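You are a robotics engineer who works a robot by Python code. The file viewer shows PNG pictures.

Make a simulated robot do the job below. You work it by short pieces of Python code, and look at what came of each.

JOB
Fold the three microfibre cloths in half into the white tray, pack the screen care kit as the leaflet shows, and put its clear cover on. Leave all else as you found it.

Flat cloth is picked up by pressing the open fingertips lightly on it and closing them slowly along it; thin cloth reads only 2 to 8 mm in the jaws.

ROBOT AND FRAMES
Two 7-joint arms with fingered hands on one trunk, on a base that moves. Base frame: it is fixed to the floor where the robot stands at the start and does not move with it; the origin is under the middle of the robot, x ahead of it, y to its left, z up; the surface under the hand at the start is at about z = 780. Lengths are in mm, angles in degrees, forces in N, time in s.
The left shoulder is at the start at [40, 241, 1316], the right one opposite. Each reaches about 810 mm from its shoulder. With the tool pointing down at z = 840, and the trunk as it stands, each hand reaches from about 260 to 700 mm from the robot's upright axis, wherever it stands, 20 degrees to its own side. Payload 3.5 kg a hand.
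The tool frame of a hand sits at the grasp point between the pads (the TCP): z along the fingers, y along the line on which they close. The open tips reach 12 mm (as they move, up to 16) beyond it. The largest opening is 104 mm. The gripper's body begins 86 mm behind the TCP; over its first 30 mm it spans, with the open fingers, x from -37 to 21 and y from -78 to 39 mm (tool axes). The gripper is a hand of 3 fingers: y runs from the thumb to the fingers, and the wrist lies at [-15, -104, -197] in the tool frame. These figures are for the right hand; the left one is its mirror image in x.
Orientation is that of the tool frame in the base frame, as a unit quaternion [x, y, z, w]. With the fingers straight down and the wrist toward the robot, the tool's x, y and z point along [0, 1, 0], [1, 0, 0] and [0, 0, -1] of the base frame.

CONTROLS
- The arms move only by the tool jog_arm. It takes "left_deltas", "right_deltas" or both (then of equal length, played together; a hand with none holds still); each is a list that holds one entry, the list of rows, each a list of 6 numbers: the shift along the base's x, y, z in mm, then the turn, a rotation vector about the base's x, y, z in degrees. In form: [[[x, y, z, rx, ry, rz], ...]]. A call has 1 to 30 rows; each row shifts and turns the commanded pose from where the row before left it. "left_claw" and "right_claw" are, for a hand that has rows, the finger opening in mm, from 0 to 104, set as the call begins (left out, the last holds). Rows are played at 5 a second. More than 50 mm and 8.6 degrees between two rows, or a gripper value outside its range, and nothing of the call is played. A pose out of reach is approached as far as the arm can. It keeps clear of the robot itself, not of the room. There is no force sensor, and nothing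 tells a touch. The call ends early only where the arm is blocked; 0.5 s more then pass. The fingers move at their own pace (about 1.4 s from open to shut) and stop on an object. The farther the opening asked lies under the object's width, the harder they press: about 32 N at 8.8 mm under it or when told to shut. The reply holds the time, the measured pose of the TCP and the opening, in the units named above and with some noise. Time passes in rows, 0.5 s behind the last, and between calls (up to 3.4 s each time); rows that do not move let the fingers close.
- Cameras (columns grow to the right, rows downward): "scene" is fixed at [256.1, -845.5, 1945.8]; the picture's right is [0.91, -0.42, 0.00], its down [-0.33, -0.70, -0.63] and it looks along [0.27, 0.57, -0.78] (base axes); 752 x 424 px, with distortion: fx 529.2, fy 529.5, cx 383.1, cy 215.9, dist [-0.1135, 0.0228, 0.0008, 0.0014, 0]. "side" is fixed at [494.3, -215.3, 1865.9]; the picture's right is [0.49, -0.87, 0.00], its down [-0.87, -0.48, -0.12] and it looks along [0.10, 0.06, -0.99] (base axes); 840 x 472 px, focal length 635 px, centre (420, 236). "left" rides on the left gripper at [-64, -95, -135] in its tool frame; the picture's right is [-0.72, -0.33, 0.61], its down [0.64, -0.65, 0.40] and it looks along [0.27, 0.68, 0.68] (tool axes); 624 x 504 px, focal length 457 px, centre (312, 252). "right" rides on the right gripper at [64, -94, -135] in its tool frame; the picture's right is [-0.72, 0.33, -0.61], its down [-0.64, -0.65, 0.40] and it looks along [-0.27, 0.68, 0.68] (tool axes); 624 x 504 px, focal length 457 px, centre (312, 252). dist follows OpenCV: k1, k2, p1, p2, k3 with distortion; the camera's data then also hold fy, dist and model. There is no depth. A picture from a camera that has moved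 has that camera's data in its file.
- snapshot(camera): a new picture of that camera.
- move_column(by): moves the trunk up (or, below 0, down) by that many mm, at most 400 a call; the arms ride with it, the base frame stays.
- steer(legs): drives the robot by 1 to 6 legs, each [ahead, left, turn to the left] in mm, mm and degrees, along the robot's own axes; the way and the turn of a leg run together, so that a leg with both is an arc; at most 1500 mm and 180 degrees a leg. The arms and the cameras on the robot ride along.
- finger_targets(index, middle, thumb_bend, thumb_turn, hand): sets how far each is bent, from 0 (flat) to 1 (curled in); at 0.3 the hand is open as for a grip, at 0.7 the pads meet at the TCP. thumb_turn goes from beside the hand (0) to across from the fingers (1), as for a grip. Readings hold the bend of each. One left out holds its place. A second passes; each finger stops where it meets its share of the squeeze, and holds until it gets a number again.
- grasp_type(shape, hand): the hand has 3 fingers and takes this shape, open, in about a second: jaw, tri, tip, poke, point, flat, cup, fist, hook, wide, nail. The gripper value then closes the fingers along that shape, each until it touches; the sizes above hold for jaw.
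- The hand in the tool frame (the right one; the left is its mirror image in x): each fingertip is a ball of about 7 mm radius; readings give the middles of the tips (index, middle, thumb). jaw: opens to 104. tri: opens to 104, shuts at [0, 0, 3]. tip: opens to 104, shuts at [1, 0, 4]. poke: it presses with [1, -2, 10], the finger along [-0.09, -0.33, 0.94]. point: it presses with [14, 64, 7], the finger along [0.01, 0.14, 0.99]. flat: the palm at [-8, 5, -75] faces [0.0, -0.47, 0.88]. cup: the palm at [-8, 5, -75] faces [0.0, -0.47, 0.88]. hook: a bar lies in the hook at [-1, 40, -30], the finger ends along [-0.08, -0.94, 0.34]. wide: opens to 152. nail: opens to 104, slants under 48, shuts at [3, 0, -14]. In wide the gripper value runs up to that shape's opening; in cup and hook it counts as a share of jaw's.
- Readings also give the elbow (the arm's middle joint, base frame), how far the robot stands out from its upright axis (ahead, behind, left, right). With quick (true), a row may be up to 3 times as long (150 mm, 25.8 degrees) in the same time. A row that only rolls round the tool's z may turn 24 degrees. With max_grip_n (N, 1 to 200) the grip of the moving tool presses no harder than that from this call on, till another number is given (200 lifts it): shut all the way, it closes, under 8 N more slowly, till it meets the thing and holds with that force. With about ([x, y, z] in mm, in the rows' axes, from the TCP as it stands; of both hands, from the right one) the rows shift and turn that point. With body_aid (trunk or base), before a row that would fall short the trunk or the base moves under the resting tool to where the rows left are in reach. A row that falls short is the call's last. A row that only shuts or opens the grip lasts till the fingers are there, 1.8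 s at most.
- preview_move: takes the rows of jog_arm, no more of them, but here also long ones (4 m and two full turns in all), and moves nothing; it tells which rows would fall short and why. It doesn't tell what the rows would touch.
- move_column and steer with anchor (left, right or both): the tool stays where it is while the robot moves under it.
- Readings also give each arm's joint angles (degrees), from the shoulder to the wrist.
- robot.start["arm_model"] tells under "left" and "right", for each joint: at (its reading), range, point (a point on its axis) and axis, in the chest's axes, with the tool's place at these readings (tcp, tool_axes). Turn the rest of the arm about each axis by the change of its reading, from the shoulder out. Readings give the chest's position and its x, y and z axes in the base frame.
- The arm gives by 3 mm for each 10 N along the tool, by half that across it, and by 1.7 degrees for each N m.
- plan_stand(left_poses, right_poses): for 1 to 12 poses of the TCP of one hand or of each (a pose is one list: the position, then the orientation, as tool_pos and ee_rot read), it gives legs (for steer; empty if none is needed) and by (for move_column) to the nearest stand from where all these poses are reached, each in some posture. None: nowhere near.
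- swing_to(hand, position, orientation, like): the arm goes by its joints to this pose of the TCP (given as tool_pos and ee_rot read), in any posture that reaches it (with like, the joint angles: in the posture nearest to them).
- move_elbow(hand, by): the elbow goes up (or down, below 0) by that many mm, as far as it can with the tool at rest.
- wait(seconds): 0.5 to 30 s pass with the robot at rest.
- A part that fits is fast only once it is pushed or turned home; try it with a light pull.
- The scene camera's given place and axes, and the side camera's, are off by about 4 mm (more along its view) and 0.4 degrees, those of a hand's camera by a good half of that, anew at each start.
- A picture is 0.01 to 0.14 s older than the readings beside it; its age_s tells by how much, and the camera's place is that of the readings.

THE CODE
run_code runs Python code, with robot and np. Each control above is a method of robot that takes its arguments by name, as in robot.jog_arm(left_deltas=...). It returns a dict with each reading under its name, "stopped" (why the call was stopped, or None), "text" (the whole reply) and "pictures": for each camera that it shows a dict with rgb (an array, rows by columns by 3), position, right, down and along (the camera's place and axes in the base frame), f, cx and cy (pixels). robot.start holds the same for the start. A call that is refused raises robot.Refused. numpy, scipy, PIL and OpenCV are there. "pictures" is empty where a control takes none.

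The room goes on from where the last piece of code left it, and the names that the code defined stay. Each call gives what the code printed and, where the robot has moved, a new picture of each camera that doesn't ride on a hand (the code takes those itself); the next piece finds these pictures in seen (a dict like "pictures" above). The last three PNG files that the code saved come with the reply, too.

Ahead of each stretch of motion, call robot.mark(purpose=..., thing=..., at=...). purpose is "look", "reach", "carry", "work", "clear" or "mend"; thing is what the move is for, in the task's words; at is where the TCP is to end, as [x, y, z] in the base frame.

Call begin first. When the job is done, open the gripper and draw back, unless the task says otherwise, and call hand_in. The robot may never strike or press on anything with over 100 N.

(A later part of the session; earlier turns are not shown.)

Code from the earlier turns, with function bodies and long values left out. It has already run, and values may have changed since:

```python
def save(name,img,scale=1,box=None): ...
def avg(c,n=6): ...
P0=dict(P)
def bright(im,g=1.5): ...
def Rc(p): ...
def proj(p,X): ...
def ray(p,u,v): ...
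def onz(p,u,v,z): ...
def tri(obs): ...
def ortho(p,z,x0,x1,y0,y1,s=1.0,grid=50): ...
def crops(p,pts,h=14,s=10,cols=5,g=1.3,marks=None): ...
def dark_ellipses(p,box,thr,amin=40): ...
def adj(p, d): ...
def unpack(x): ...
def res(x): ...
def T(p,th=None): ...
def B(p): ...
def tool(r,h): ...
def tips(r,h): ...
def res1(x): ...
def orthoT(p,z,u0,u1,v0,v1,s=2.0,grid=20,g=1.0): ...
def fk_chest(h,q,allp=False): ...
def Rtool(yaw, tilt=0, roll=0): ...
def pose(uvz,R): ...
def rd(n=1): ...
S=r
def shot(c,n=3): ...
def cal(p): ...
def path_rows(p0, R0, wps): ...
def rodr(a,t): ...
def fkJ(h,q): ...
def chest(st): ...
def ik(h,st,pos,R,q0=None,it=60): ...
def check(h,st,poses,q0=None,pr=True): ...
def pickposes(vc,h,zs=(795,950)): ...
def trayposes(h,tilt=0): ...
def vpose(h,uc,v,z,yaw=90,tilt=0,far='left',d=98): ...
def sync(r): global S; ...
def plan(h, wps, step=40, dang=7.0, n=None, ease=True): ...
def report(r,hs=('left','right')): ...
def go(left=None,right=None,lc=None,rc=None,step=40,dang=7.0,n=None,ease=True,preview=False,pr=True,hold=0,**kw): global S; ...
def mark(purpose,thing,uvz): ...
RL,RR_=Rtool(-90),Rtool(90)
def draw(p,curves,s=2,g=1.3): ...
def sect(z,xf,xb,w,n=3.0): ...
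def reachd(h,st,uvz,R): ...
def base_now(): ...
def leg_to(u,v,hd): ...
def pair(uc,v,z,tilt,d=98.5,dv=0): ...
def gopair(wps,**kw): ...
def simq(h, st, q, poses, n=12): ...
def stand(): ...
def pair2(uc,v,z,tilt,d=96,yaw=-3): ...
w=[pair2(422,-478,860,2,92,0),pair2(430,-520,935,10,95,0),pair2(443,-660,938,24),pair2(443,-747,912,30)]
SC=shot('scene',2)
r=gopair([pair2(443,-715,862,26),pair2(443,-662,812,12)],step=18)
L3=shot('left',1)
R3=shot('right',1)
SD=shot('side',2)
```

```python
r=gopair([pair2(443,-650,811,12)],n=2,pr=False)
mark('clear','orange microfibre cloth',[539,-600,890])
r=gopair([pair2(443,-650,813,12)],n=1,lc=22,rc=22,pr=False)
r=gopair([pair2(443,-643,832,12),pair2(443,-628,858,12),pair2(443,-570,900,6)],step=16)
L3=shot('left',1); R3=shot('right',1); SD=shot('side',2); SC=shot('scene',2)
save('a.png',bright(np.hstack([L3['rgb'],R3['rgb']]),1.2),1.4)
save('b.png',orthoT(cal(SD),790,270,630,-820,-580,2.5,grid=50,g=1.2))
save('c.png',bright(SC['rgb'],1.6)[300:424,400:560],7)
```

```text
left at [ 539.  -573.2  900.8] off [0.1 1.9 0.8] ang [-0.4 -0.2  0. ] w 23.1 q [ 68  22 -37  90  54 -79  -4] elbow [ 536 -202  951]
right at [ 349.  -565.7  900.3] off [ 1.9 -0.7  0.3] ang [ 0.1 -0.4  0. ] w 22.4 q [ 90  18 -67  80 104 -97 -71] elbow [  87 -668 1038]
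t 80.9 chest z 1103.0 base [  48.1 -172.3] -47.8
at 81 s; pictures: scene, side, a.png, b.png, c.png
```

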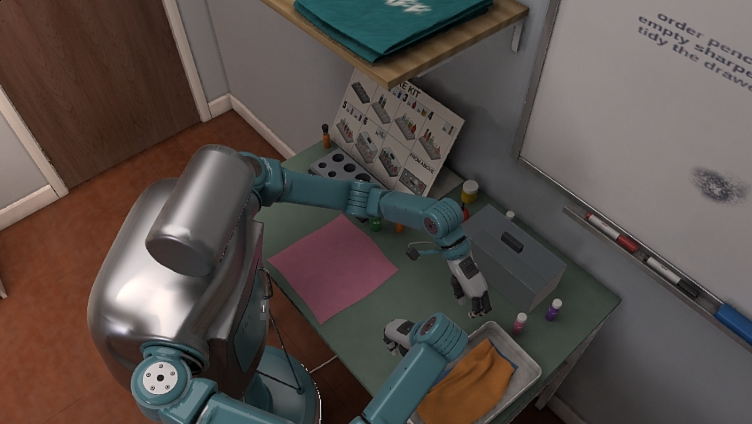

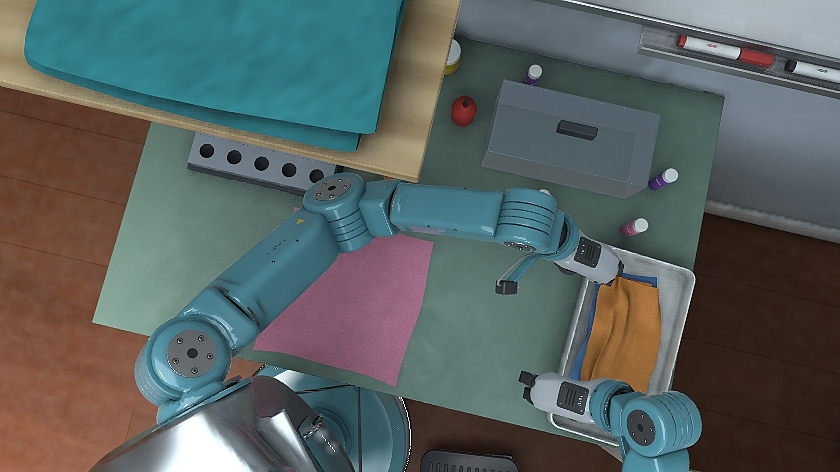

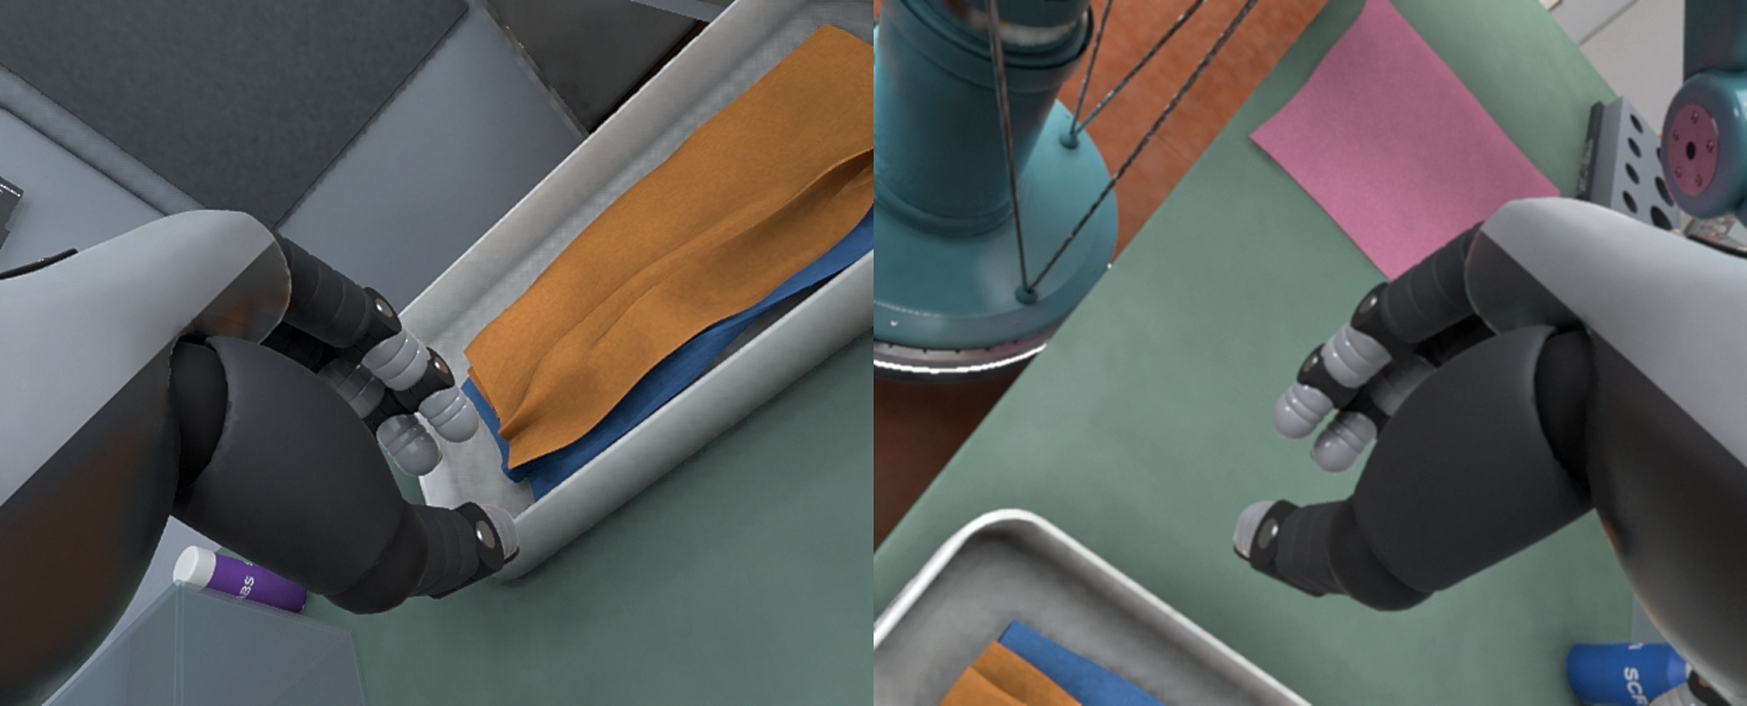

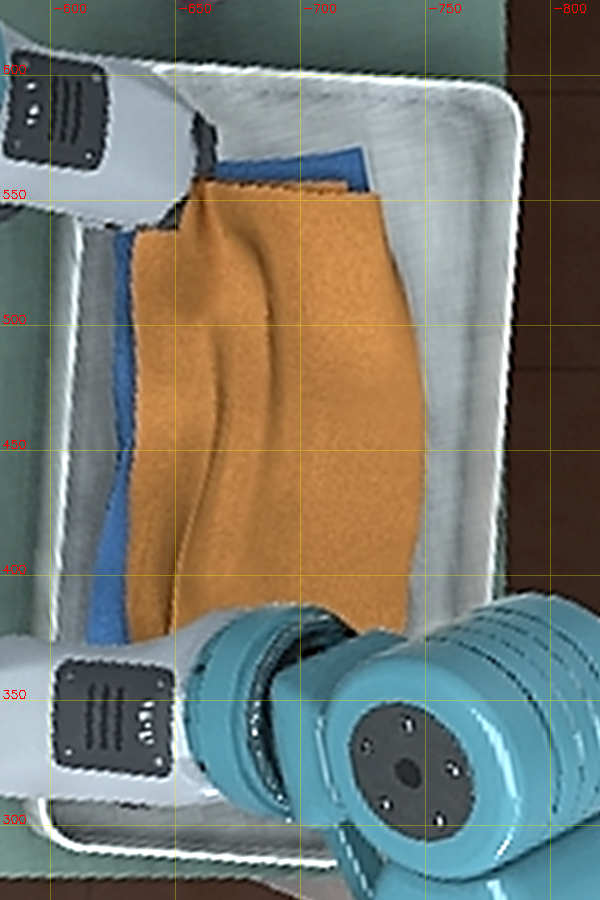

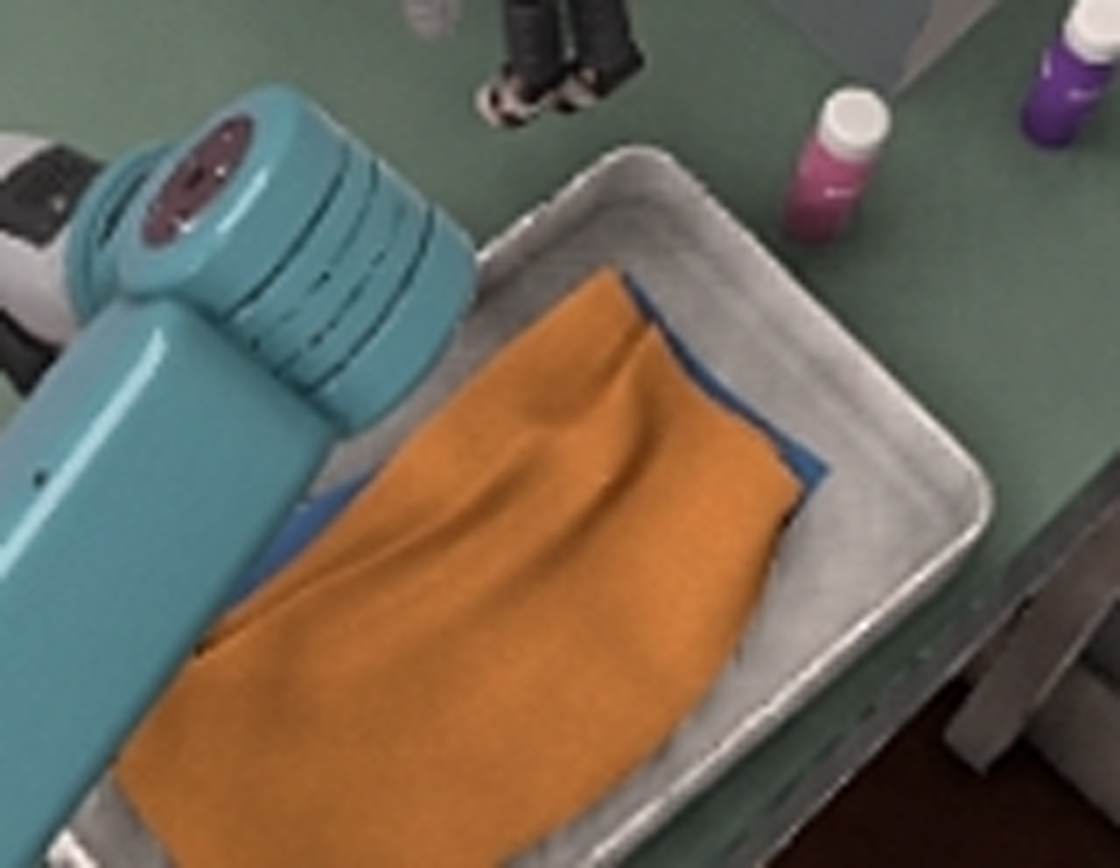

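```python
wl=[([525,-400,880],RL),([518,-225,815],RL),([518,-219.5,790],RL),([518,-250,900],RL),([520,-450,935],RL)]
wr=[([340,-400,880],RR_),([332,-220,815],RR_),([332,-213.5,790],RR_),([332,-245,900],RR_),([335,-450,935],RR_)]
go(left=wl,right=wr,preview=True,step=45)
for h,w in(('left',wl),('right',wr)):
    for o in simq(h,stand(),S[h+'_joint angles'],w): print(h,np.round(o[0]),np.round(o[1]),round(o[3],1))
save('a.png',orthoT(cal(SD),781,270,600,-380,-60,2.5,grid=20,g=1.1))
```

```text
18 rows every row is in reach
left fingertips at the last pose, as now bent (base frame): [[622.0, -307.0, 932.0], [639.0, -302.0, 932.0], [618.0, -270.0, 932.0]]
right fingertips at the last pose, as now bent (base frame): [[436.0, -324.0, 931.0], [452.0, -319.0, 931.0], [452.0, -358.0, 932.0]]
left [ 48.  46. -26. 122.  63. -86.   6.] [543. -53. 938.] 0.0
left [-23.  61.  28. 138.  74. -64. -13.] [451. 145. 976.] 0.0
left [-25.  59.  25. 136.  72. -61. -16.] [440. 148. 968.] 0.0
left [-12.  74.  32. 140.  86. -68.  -1.] [ 502.  123. 1026.] 0.0
left [-35. 138.  40. 114. 101. -27.  19.] [ 552.  -91. 1246.] 0.0
right [ 82.   8. -71.  94. 102. -85. -54.] [ 113. -626. 1006.] 0.0
right [ 74. -11. -85.  96.  85. -72. -36.] [ 169. -536.  967.] 0.0
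right [ 72. -12. -88.  94.  83. -69. -38.] [ 166. -529.  955.] 0.0
right [ 82. -10. -75. 100.  93. -79. -32.] [ 178. -554. 1009.] 0.0
right [ 86.  11. -63.  91. 107. -94. -56.] [ 104. -641. 1030.] 0.0
at 81 s; pictures: scene, side, a.png
```

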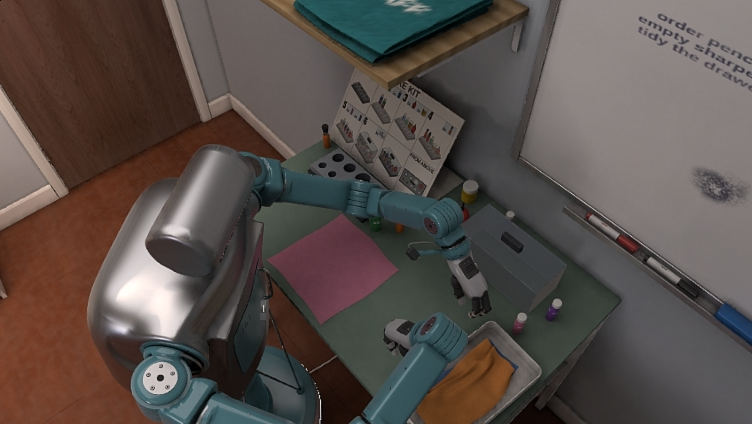

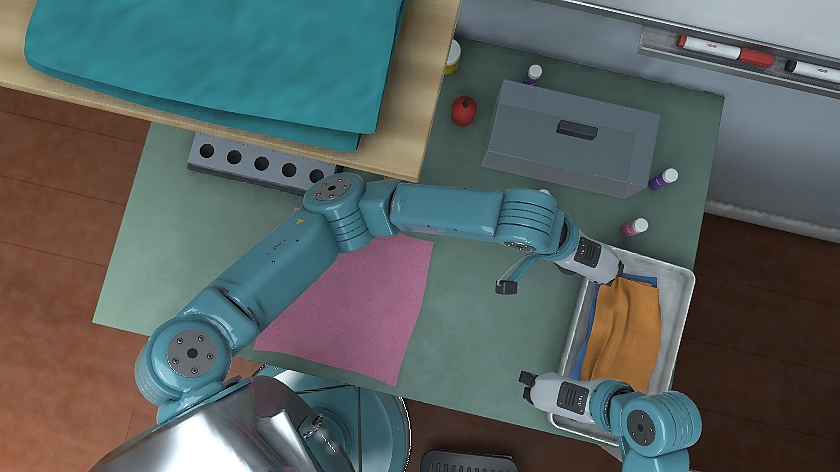

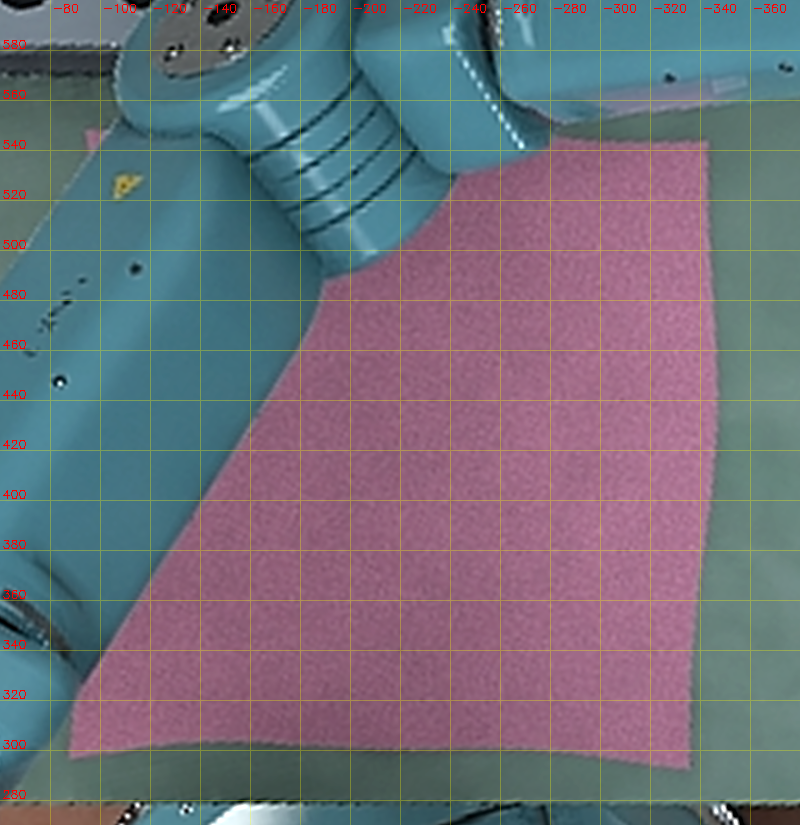

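```python
mark('reach','pink microfibre cloth',[516,-220,790])
r=go(left=[([524,-400,875],RL),([516,-226,812],RL),([516,-220,789.2],RL)],right=[([340,-400,875],RR_),([333,-220,812],RR_),([333,-213.5,789.2],RR_)],lc=64,rc=64,step=32)
print(T(tips(r,'left')),T(tips(r,'right')))
L3=shot('left',1); R3=shot('right',1); SD=shot('side',2)
save('a.png',bright(np.hstack([L3['rgb'],R3['rgb']]),1.2),1.4)
save('b.png',orthoT(cal(SD),790,270,630,-820,-60,2,grid=50,g=1.2))
```

```text
left at [ 514.9 -218.8  790.9] off [-1.1  1.2  1.7] ang [-0.5 -0.4  0.1] w 62.7 q [-22  52  26 138  70 -67 -19] elbow [423 141 938]
right at [ 331.6 -212.2  791.9] off [-1.4  1.3  2.7] ang [ 0.2 -0.4 -0.1] w 62.4 q [ 75 -11 -90  96  83 -66 -35] elbow [ 175 -540  963]
t 84.1 chest z 1103.6 base [  48.1 -172.3] -47.8
[[ 509.1 -257.6  787.2]
 [ 526.1 -257.8  787.7]
 [ 514.9 -178.6  788.3]] [[ 326.  -173.8  788.2]
 [ 343.4 -174.3  789.4]
 [ 331.7 -251.9  789.1]]
at 84 s; pictures: scene, side, a.png, b.png
```

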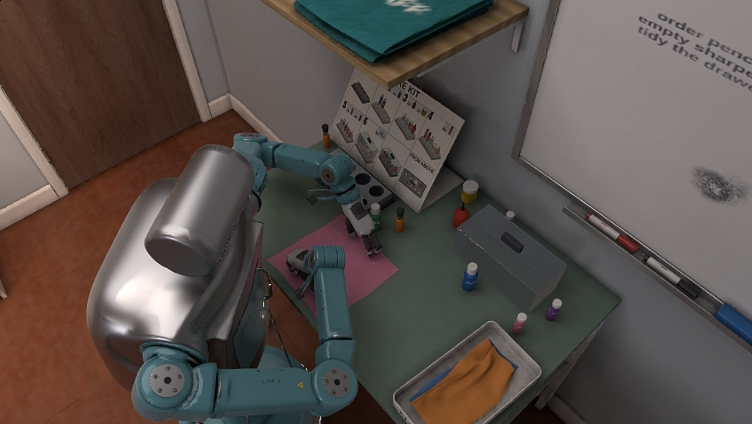

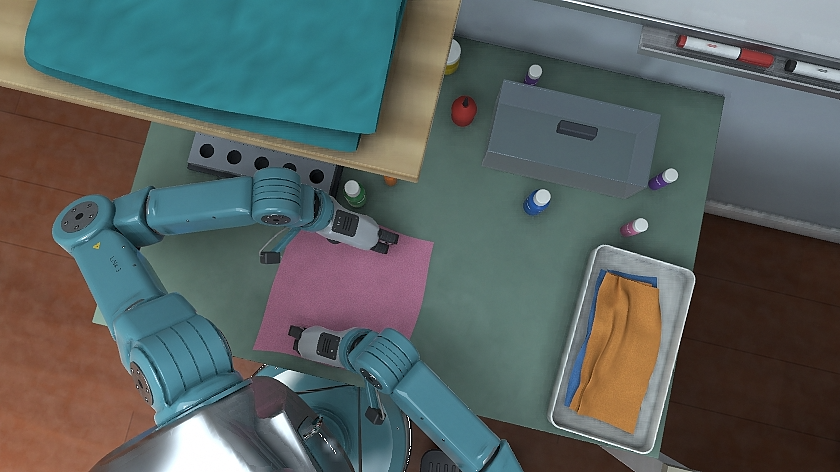

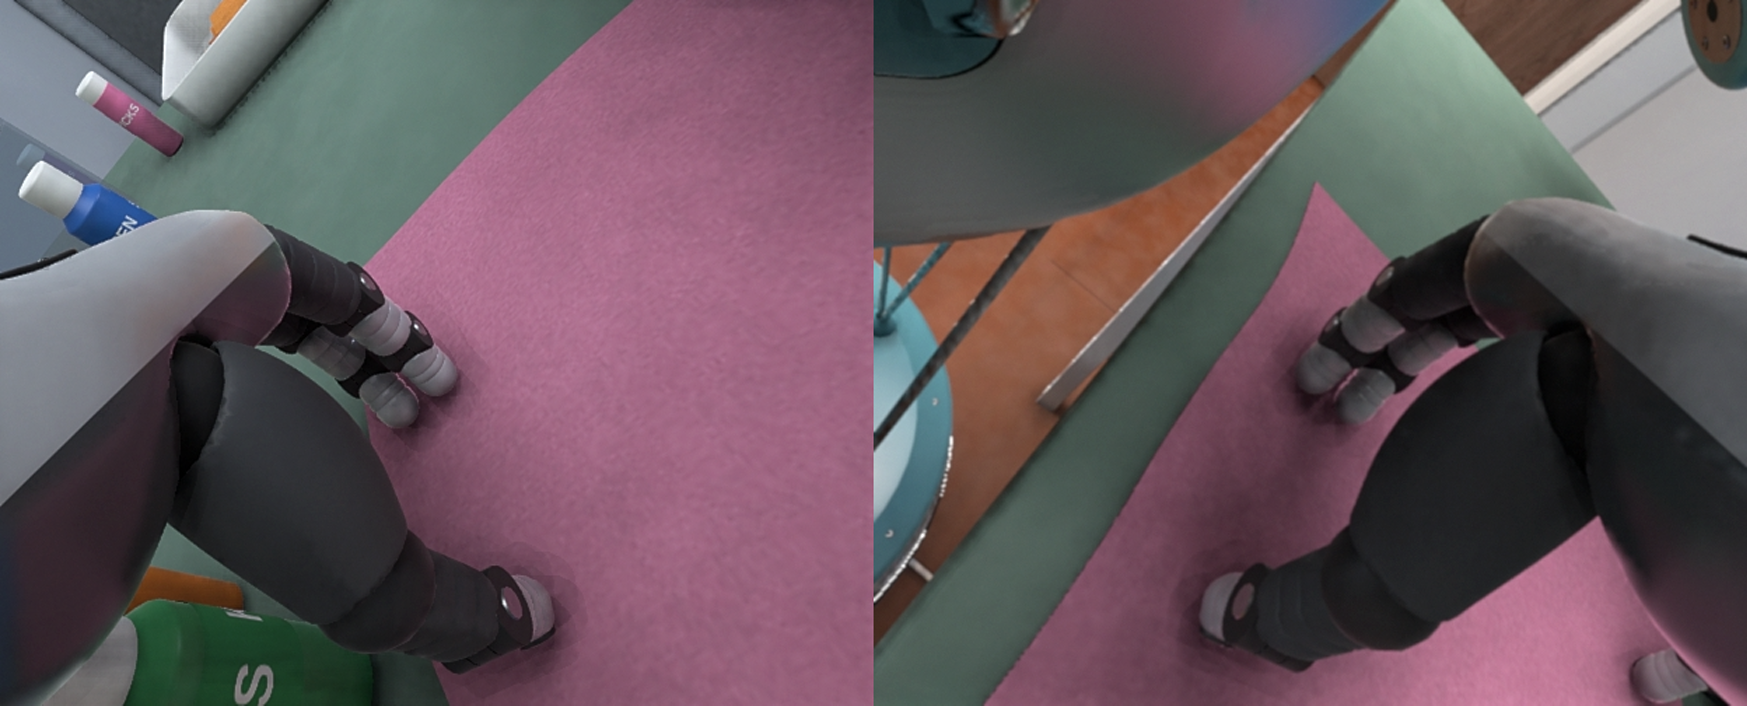

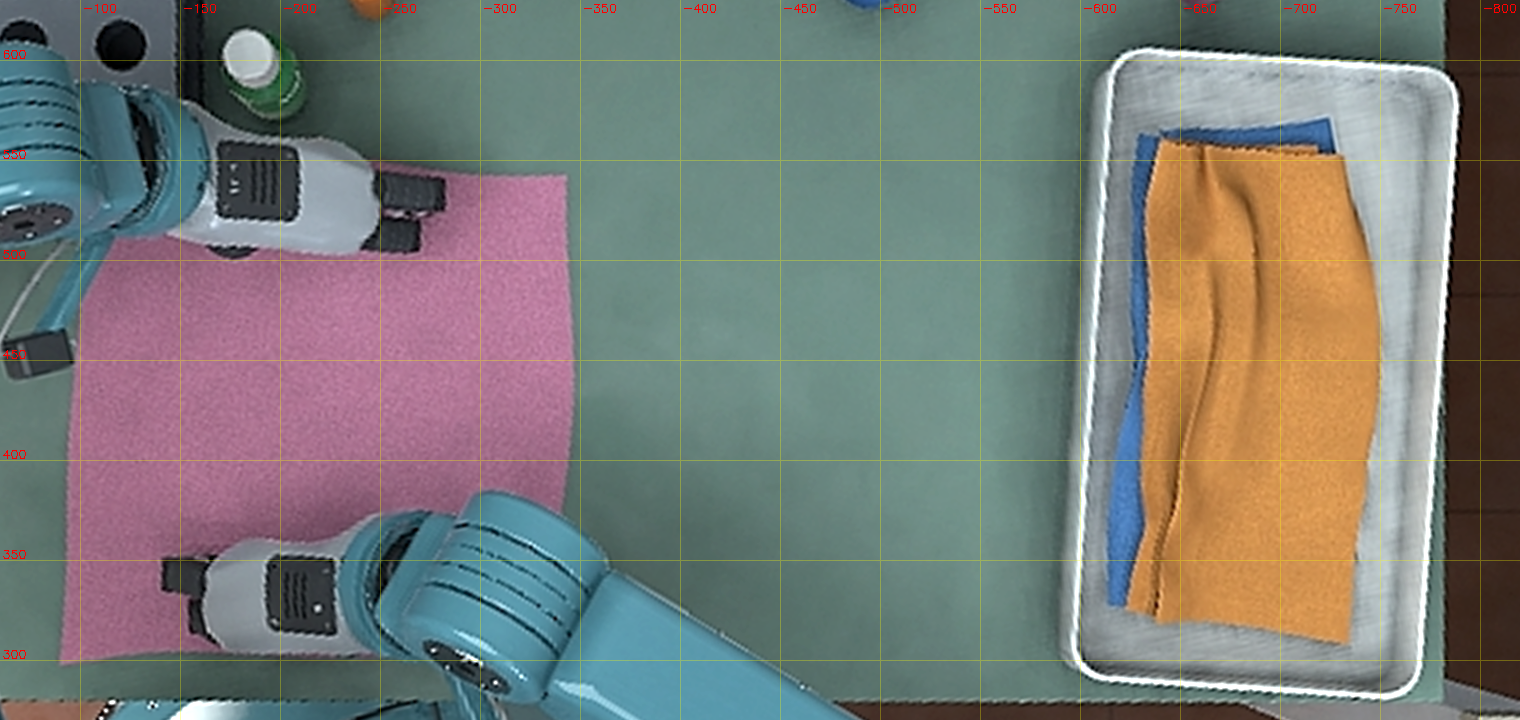

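```python
mark('work','pink microfibre cloth',[516,-220,790])
r=go(left=[([516,-220,789.0],RL)],right=[([333,-213.5,789.3],RR_)],n=1,lc=0,rc=0,hold=5)
print(r['left_fingertips'],r['right_fingertips'])
SD=shot('side',1); L3=shot('left',1); R3=shot('right',1)
save('a.png',bright(np.hstack([L3['rgb'],R3['rgb']]),1.2),1.4)
save('b.png',orthoT(cal(SD),781,270,600,-380,-60,2.5,grid=20,g=1.1))
```

```text
left at [ 514.8 -220.5  792.7] off [-1.2 -0.5  3.7] ang [-0.6 -0.4  0.1] w 52.3 q [-22  52  26 138  70 -67 -19] elbow [420 141 938]
right at [ 333.  -209.9  792.1] off [0.  3.6 2.8] ang [ 0.4 -0.6 -0.3] w 47.9 q [ 75 -11 -90  96  83 -66 -35] elbow [ 177 -536  961]
t 85.8 chest z 1103.3 base [  48.1 -172.3] -47.8
[[-5.8, 31.9, 3.6], [11.1, 28.8, 3.9], [-0.6, -38.7, 3.5]] [[5.8, 30.8, 5.4], [-11.2, 30.9, 4.2], [0.1, -32.5, 3.2]]
at 86 s; pictures: scene, side, a.png, b.png
```

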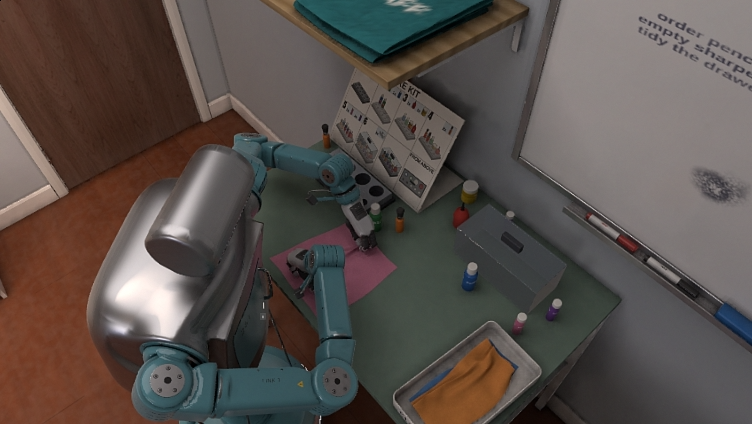

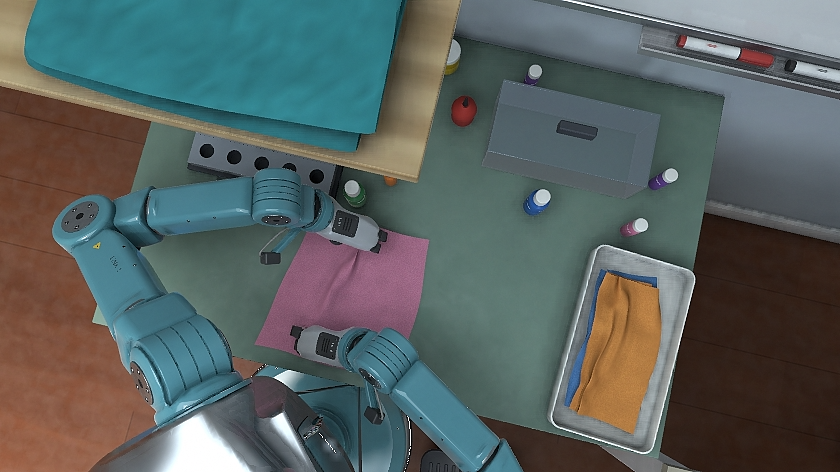

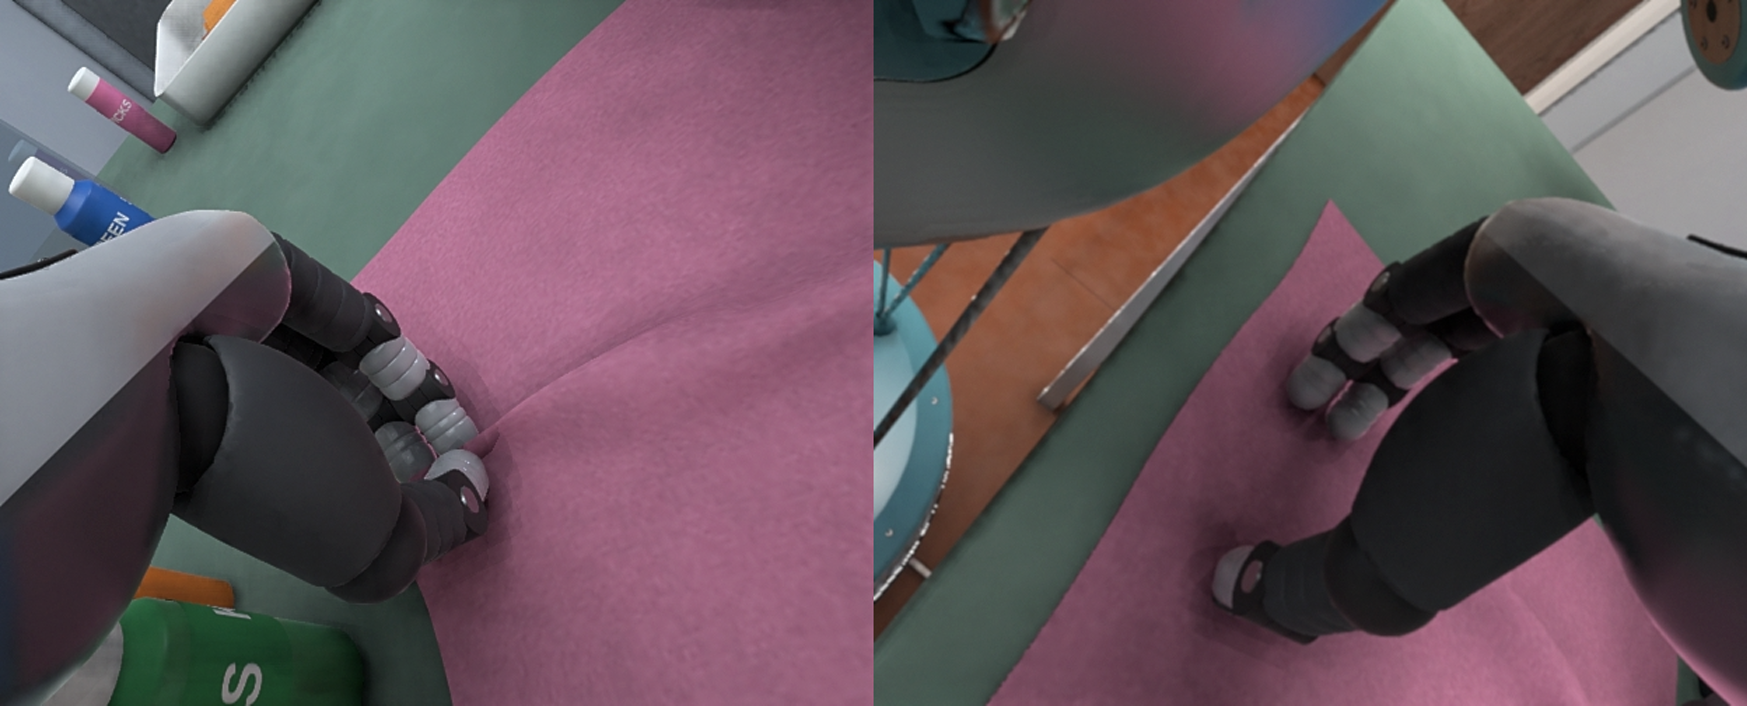

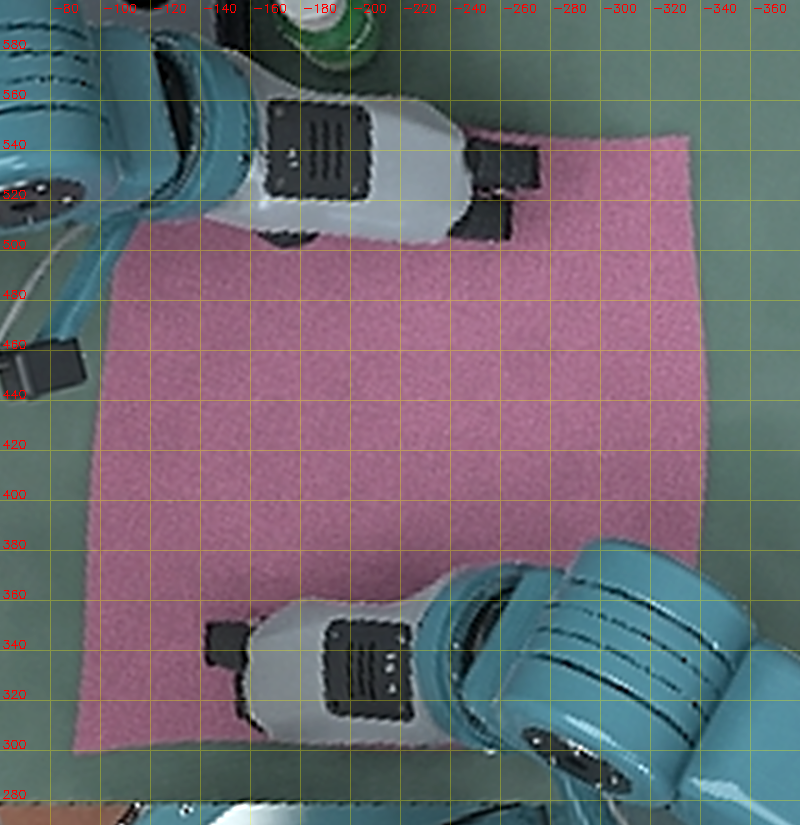

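```python
r=go(left=[([516,-220,789.6],RL)],right=[([333,-213.5,790.3],RR_)],n=1,lc=0,rc=0,hold=6)
print(r['left_fingertips'],r['right_fingertips'])
SD=shot('side',1); L3=shot('left',1); R3=shot('right',1)
save('a.png',bright(np.hstack([L3['rgb'],R3['rgb']]),1.2),1.4)
save('b.png',orthoT(cal(SD),781,270,600,-380,-60,2.5,grid=20,g=1.1))
```

```text
left at [ 514.6 -220.8  793.1] off [-1.4 -0.8  3.5] ang [-0.7 -0.2  0.1] w 0.0 q [-22  52  26 138  70 -68 -19] elbow [421 140 939]
right at [ 333.7 -212.1  792.7] off [0.7 1.4 2.4] ang [ 0.3 -0.5 -0.1] w 5.6 q [ 75 -11 -90  96  83 -67 -35] elbow [ 178 -539  964]
t 89.9 chest z 1103.3 base [  48.1 -172.3] -47.8
[[-7.0, 8.1, 5.0], [11.0, -1.6, 3.3], [-1.6, -1.1, -0.1]] [[7.6, 10.2, 4.0], [-10.7, 8.9, 3.4], [0.3, 0.8, -1.0]]
at 90 s; pictures: scene, side, a.png, b.png
```

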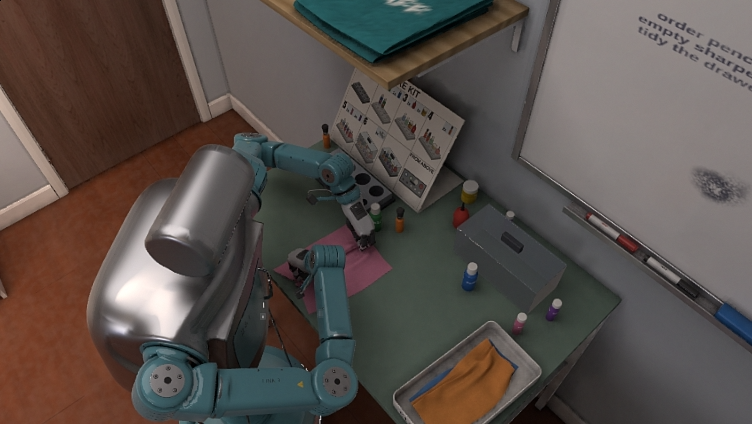

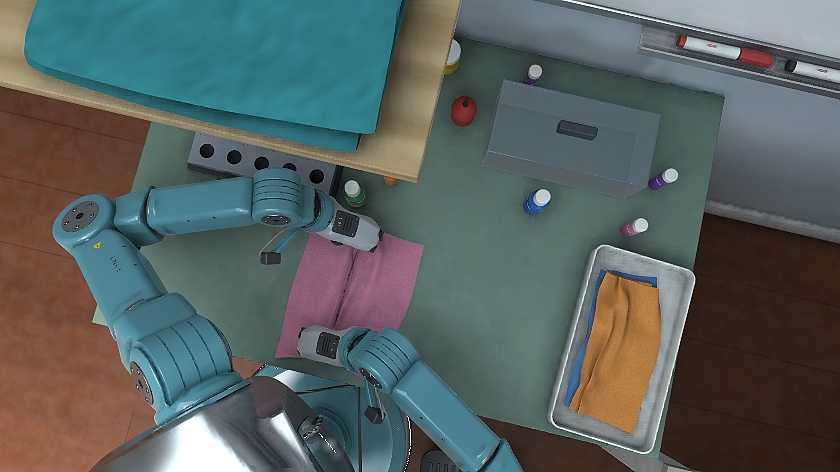

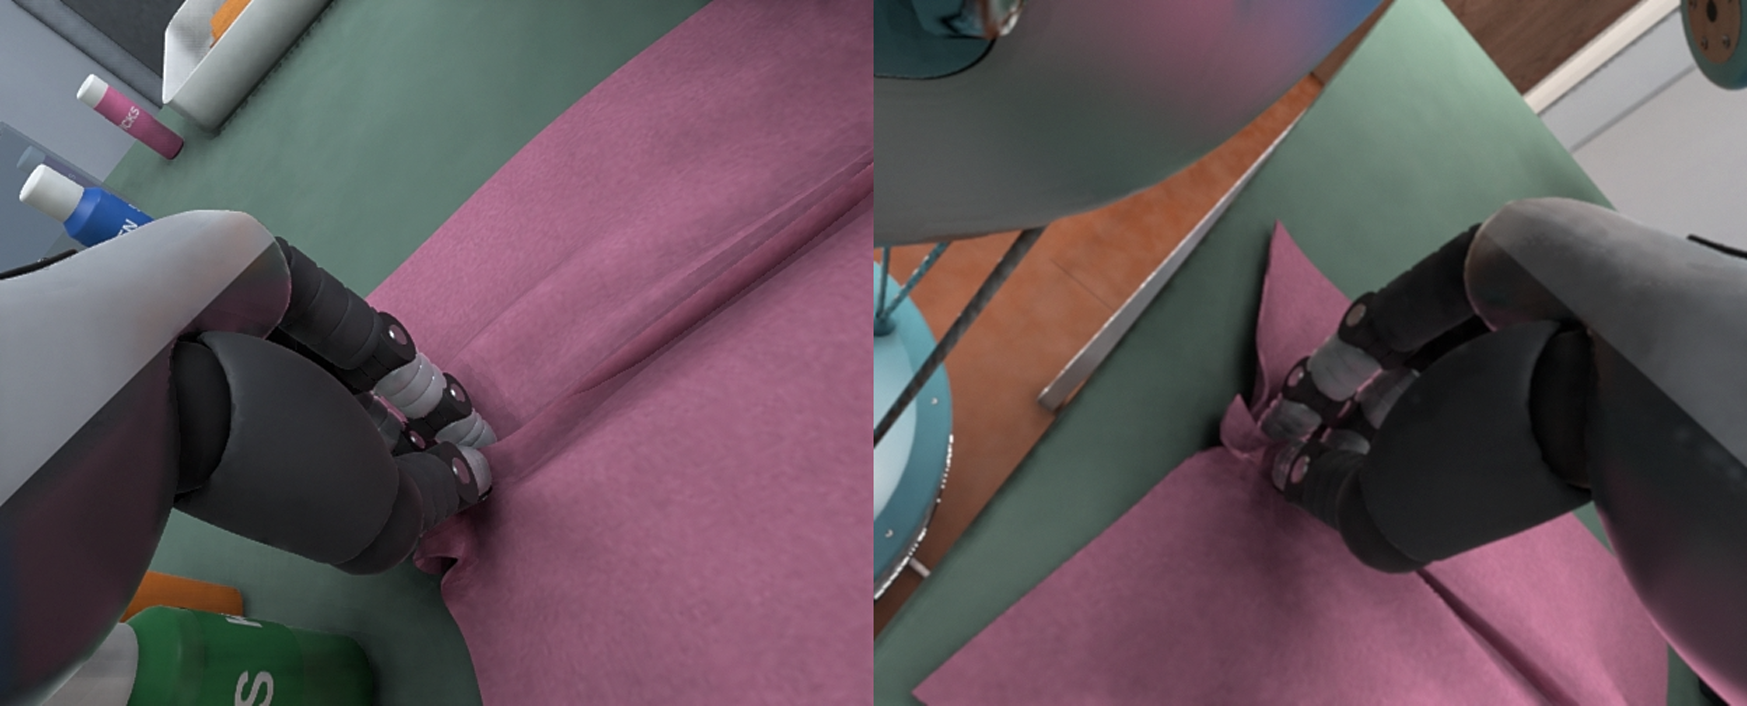

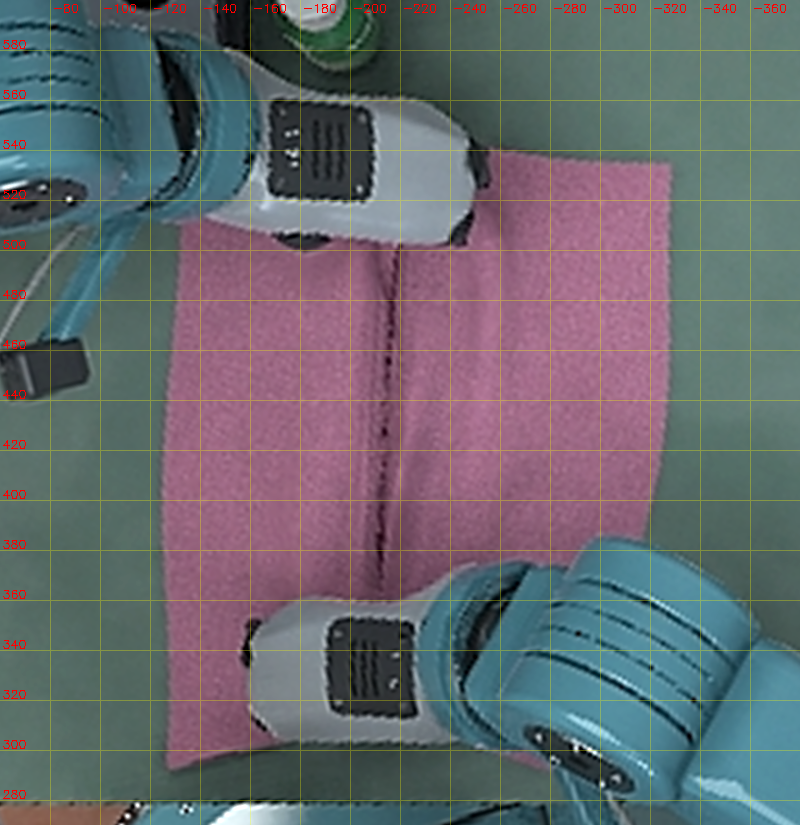

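```python
mark('carry','pink microfibre cloth',[535,-742,915])
w=[pair2(425,-232,840,0,91.5,-2),pair2(428,-330,915,3,92,-2),pair2(435,-500,942,14,92,-3)]
gopair(w,preview=True,step=30)
r=gopair(w,step=30)
L3=shot('left',1); R3=shot('right',1); SC=shot('scene',2)
save('a.png',bright(np.hstack([L3['rgb'],R3['rgb']]),1.2),1.4)
save('b.png',bright(SC['rgb'],1.6)[240:400,330:510],6)
```

```text
14 rows every row is in reach
left fingertips at the last pose, as now bent (base frame): [[640.0, -349.0, 940.0], [656.0, -336.0, 939.0], [643.0, -338.0, 942.0]]
right fingertips at the last pose, as now bent (base frame): [[457.0, -374.0, 936.0], [475.0, -371.0, 937.0], [466.0, -380.0, 943.0]]
STOPPED stopped in row 12 (left hand): the arm was blocked; the commanded pose is now the measured one
left at [ 521.4 -405.2  933.1] off [-5.5 99.6 -8.9] ang [6.  0.1 0.5] w 0.0 q [ 54  52 -25 127  71 -78   9] elbow [568 -37 968]
right at [ 339.8 -397.1  933.6] off [-3.3 98.  -8.4] ang [ 6.1 -0.4  0.6] w 4.8 q [103   8 -81  99 111 -78 -45] elbow [ 133 -644 1102]
t 92.6 chest z 1102.2 base [  48.1 -172.2] -47.8
clock: 92.6
left_tool_pos: [612.9, -245.8, 933.1]
left_ee_rot: [0.991, 0.118, 0.005, 0.07]
left_width: 0.0
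left_shape: jaw
left_bend: [0.68, 0.72, 0.71, 1.0]
left_fingertips: [[-6.4, 7.5, 5.8], [11.0, 0.3, 3.4], [-0.8, -1.2, 0.0]]
left_joint angles: [53.9, 52.2, -25.4, 126.7, 71.3, -78.5, 8.6]
left_elbow: [556.3, 120.6, 968.0]
right_tool_pos: [436.1, -288.1, 933.6]
right_ee_rot: [-0.118, 0.991, -0.068, 0.009]
right_width: 4.8
right_shape: jaw
right_bend: [0.68, 0.69, 0.7, 1.0]
right_fingertips: [[6.2, 9.7, 3.4], [-10.7, 8.9, 3.4], [-1.0, 0.6, -1.0]]
right_joint angles: [102.7, 8.3, -80.9, 99.4, 111.4, -77.8, -44.7]
right_elbow: [305.2, -582.1, 1102.2]
left joints allow a turn about the tool's z of: [190.0, -140.0]
right joints allow a turn about the tool's z of: [190.0, -100.0]
trunk travel left (down, up): [-197.0, 557.0]
robot x, y, heading: [93.7, -152.3, -31.8]
stands out: [530.0, 240.0, 549.0, 310.0]
chest position: [165.1, -192.9, 1102.2]
chest axes: [[0.829, -0.5116, -0.2259], [0.5252, 0.851, -0.0002], [0.1924, -0.1185, 0.9741]]
stopped in row 12 (left hand): the arm was blocked; the commanded pose is now the measured one
Traceback (most recent call last):
  File "code53", line 5, in <module>
    r=gopair(w,step=30)
  File "code34", line 5, in gopair
    return go(left=[w[0] for w in wps],right=[w[1] for w in wps],**kw)
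  File "code13", line 39, in go
    if r.get('stopped'): print(r['text']); raise RuntimeError('stopped')
                                           ^^^^^^^^^^^^^^^^^^^^^^^^^^^^^
RuntimeError: stopped
at 93 s; pictures: scene, side
```

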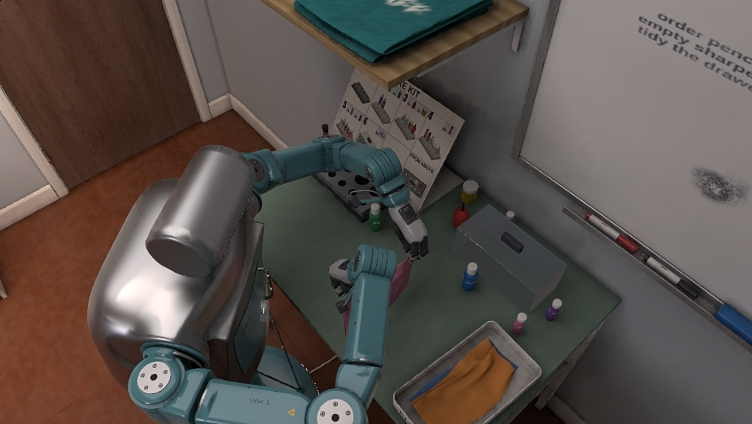

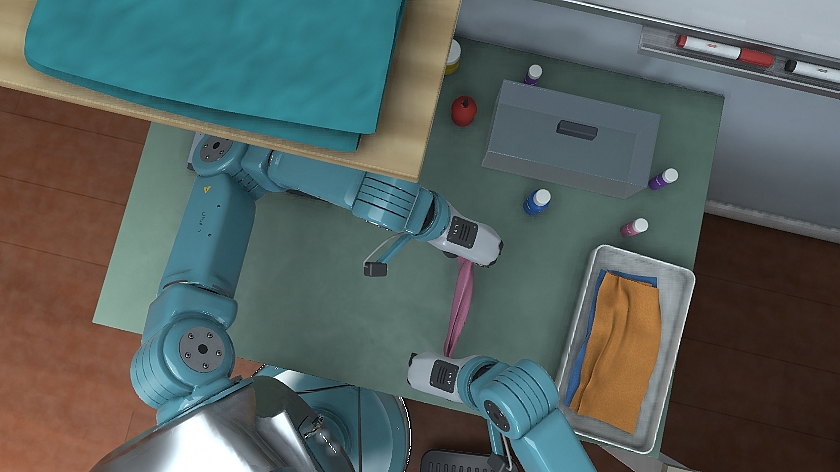

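```python
sync(S)
L3=shot('left',1); R3=shot('right',1); SC=shot('scene',4)
save('a.png',bright(np.hstack([L3['rgb'],R3['rgb']]),1.2),1.4)
save('b.png',np.hstack([bright(P0['scene']['rgb'],1.6)[60:260,290:490],bright(SC['rgb'],1.6)[60:260,290:490]]),4)
w=[pair2(435,-500,942,14,92,-3.5),pair2(441,-655,945,24,92,-3.5),pair2(441,-738,918,28,92,-3.5)]
gopair(w,preview=True,step=25)
for o in simq('left',stand(),S['left_joint angles'],[x[0] for x in w]): print(np.round(o[0]),np.round(o[1]))
```

```text
16 rows every row is in reach
left fingertips at the last pose, as now bent (base frame): [[712.0, -577.0, 917.0], [729.0, -567.0, 915.0], [716.0, -567.0, 918.0]]
right fingertips at the last pose, as now bent (base frame): [[530.0, -603.0, 910.0], [547.0, -599.0, 911.0], [538.0, -607.0, 918.0]]
[ 63.  37. -34. 109.  63. -74.   3.] [ 553. -122.  957.]
[ 72.  16. -39.  77.  56. -57.  -9.] [ 515. -234.  970.]
[ 78.   1. -39.  47.  62. -43. -27.] [ 471. -298.  998.]
at 95 s; pictures: scene, side, a.png, b.png
```

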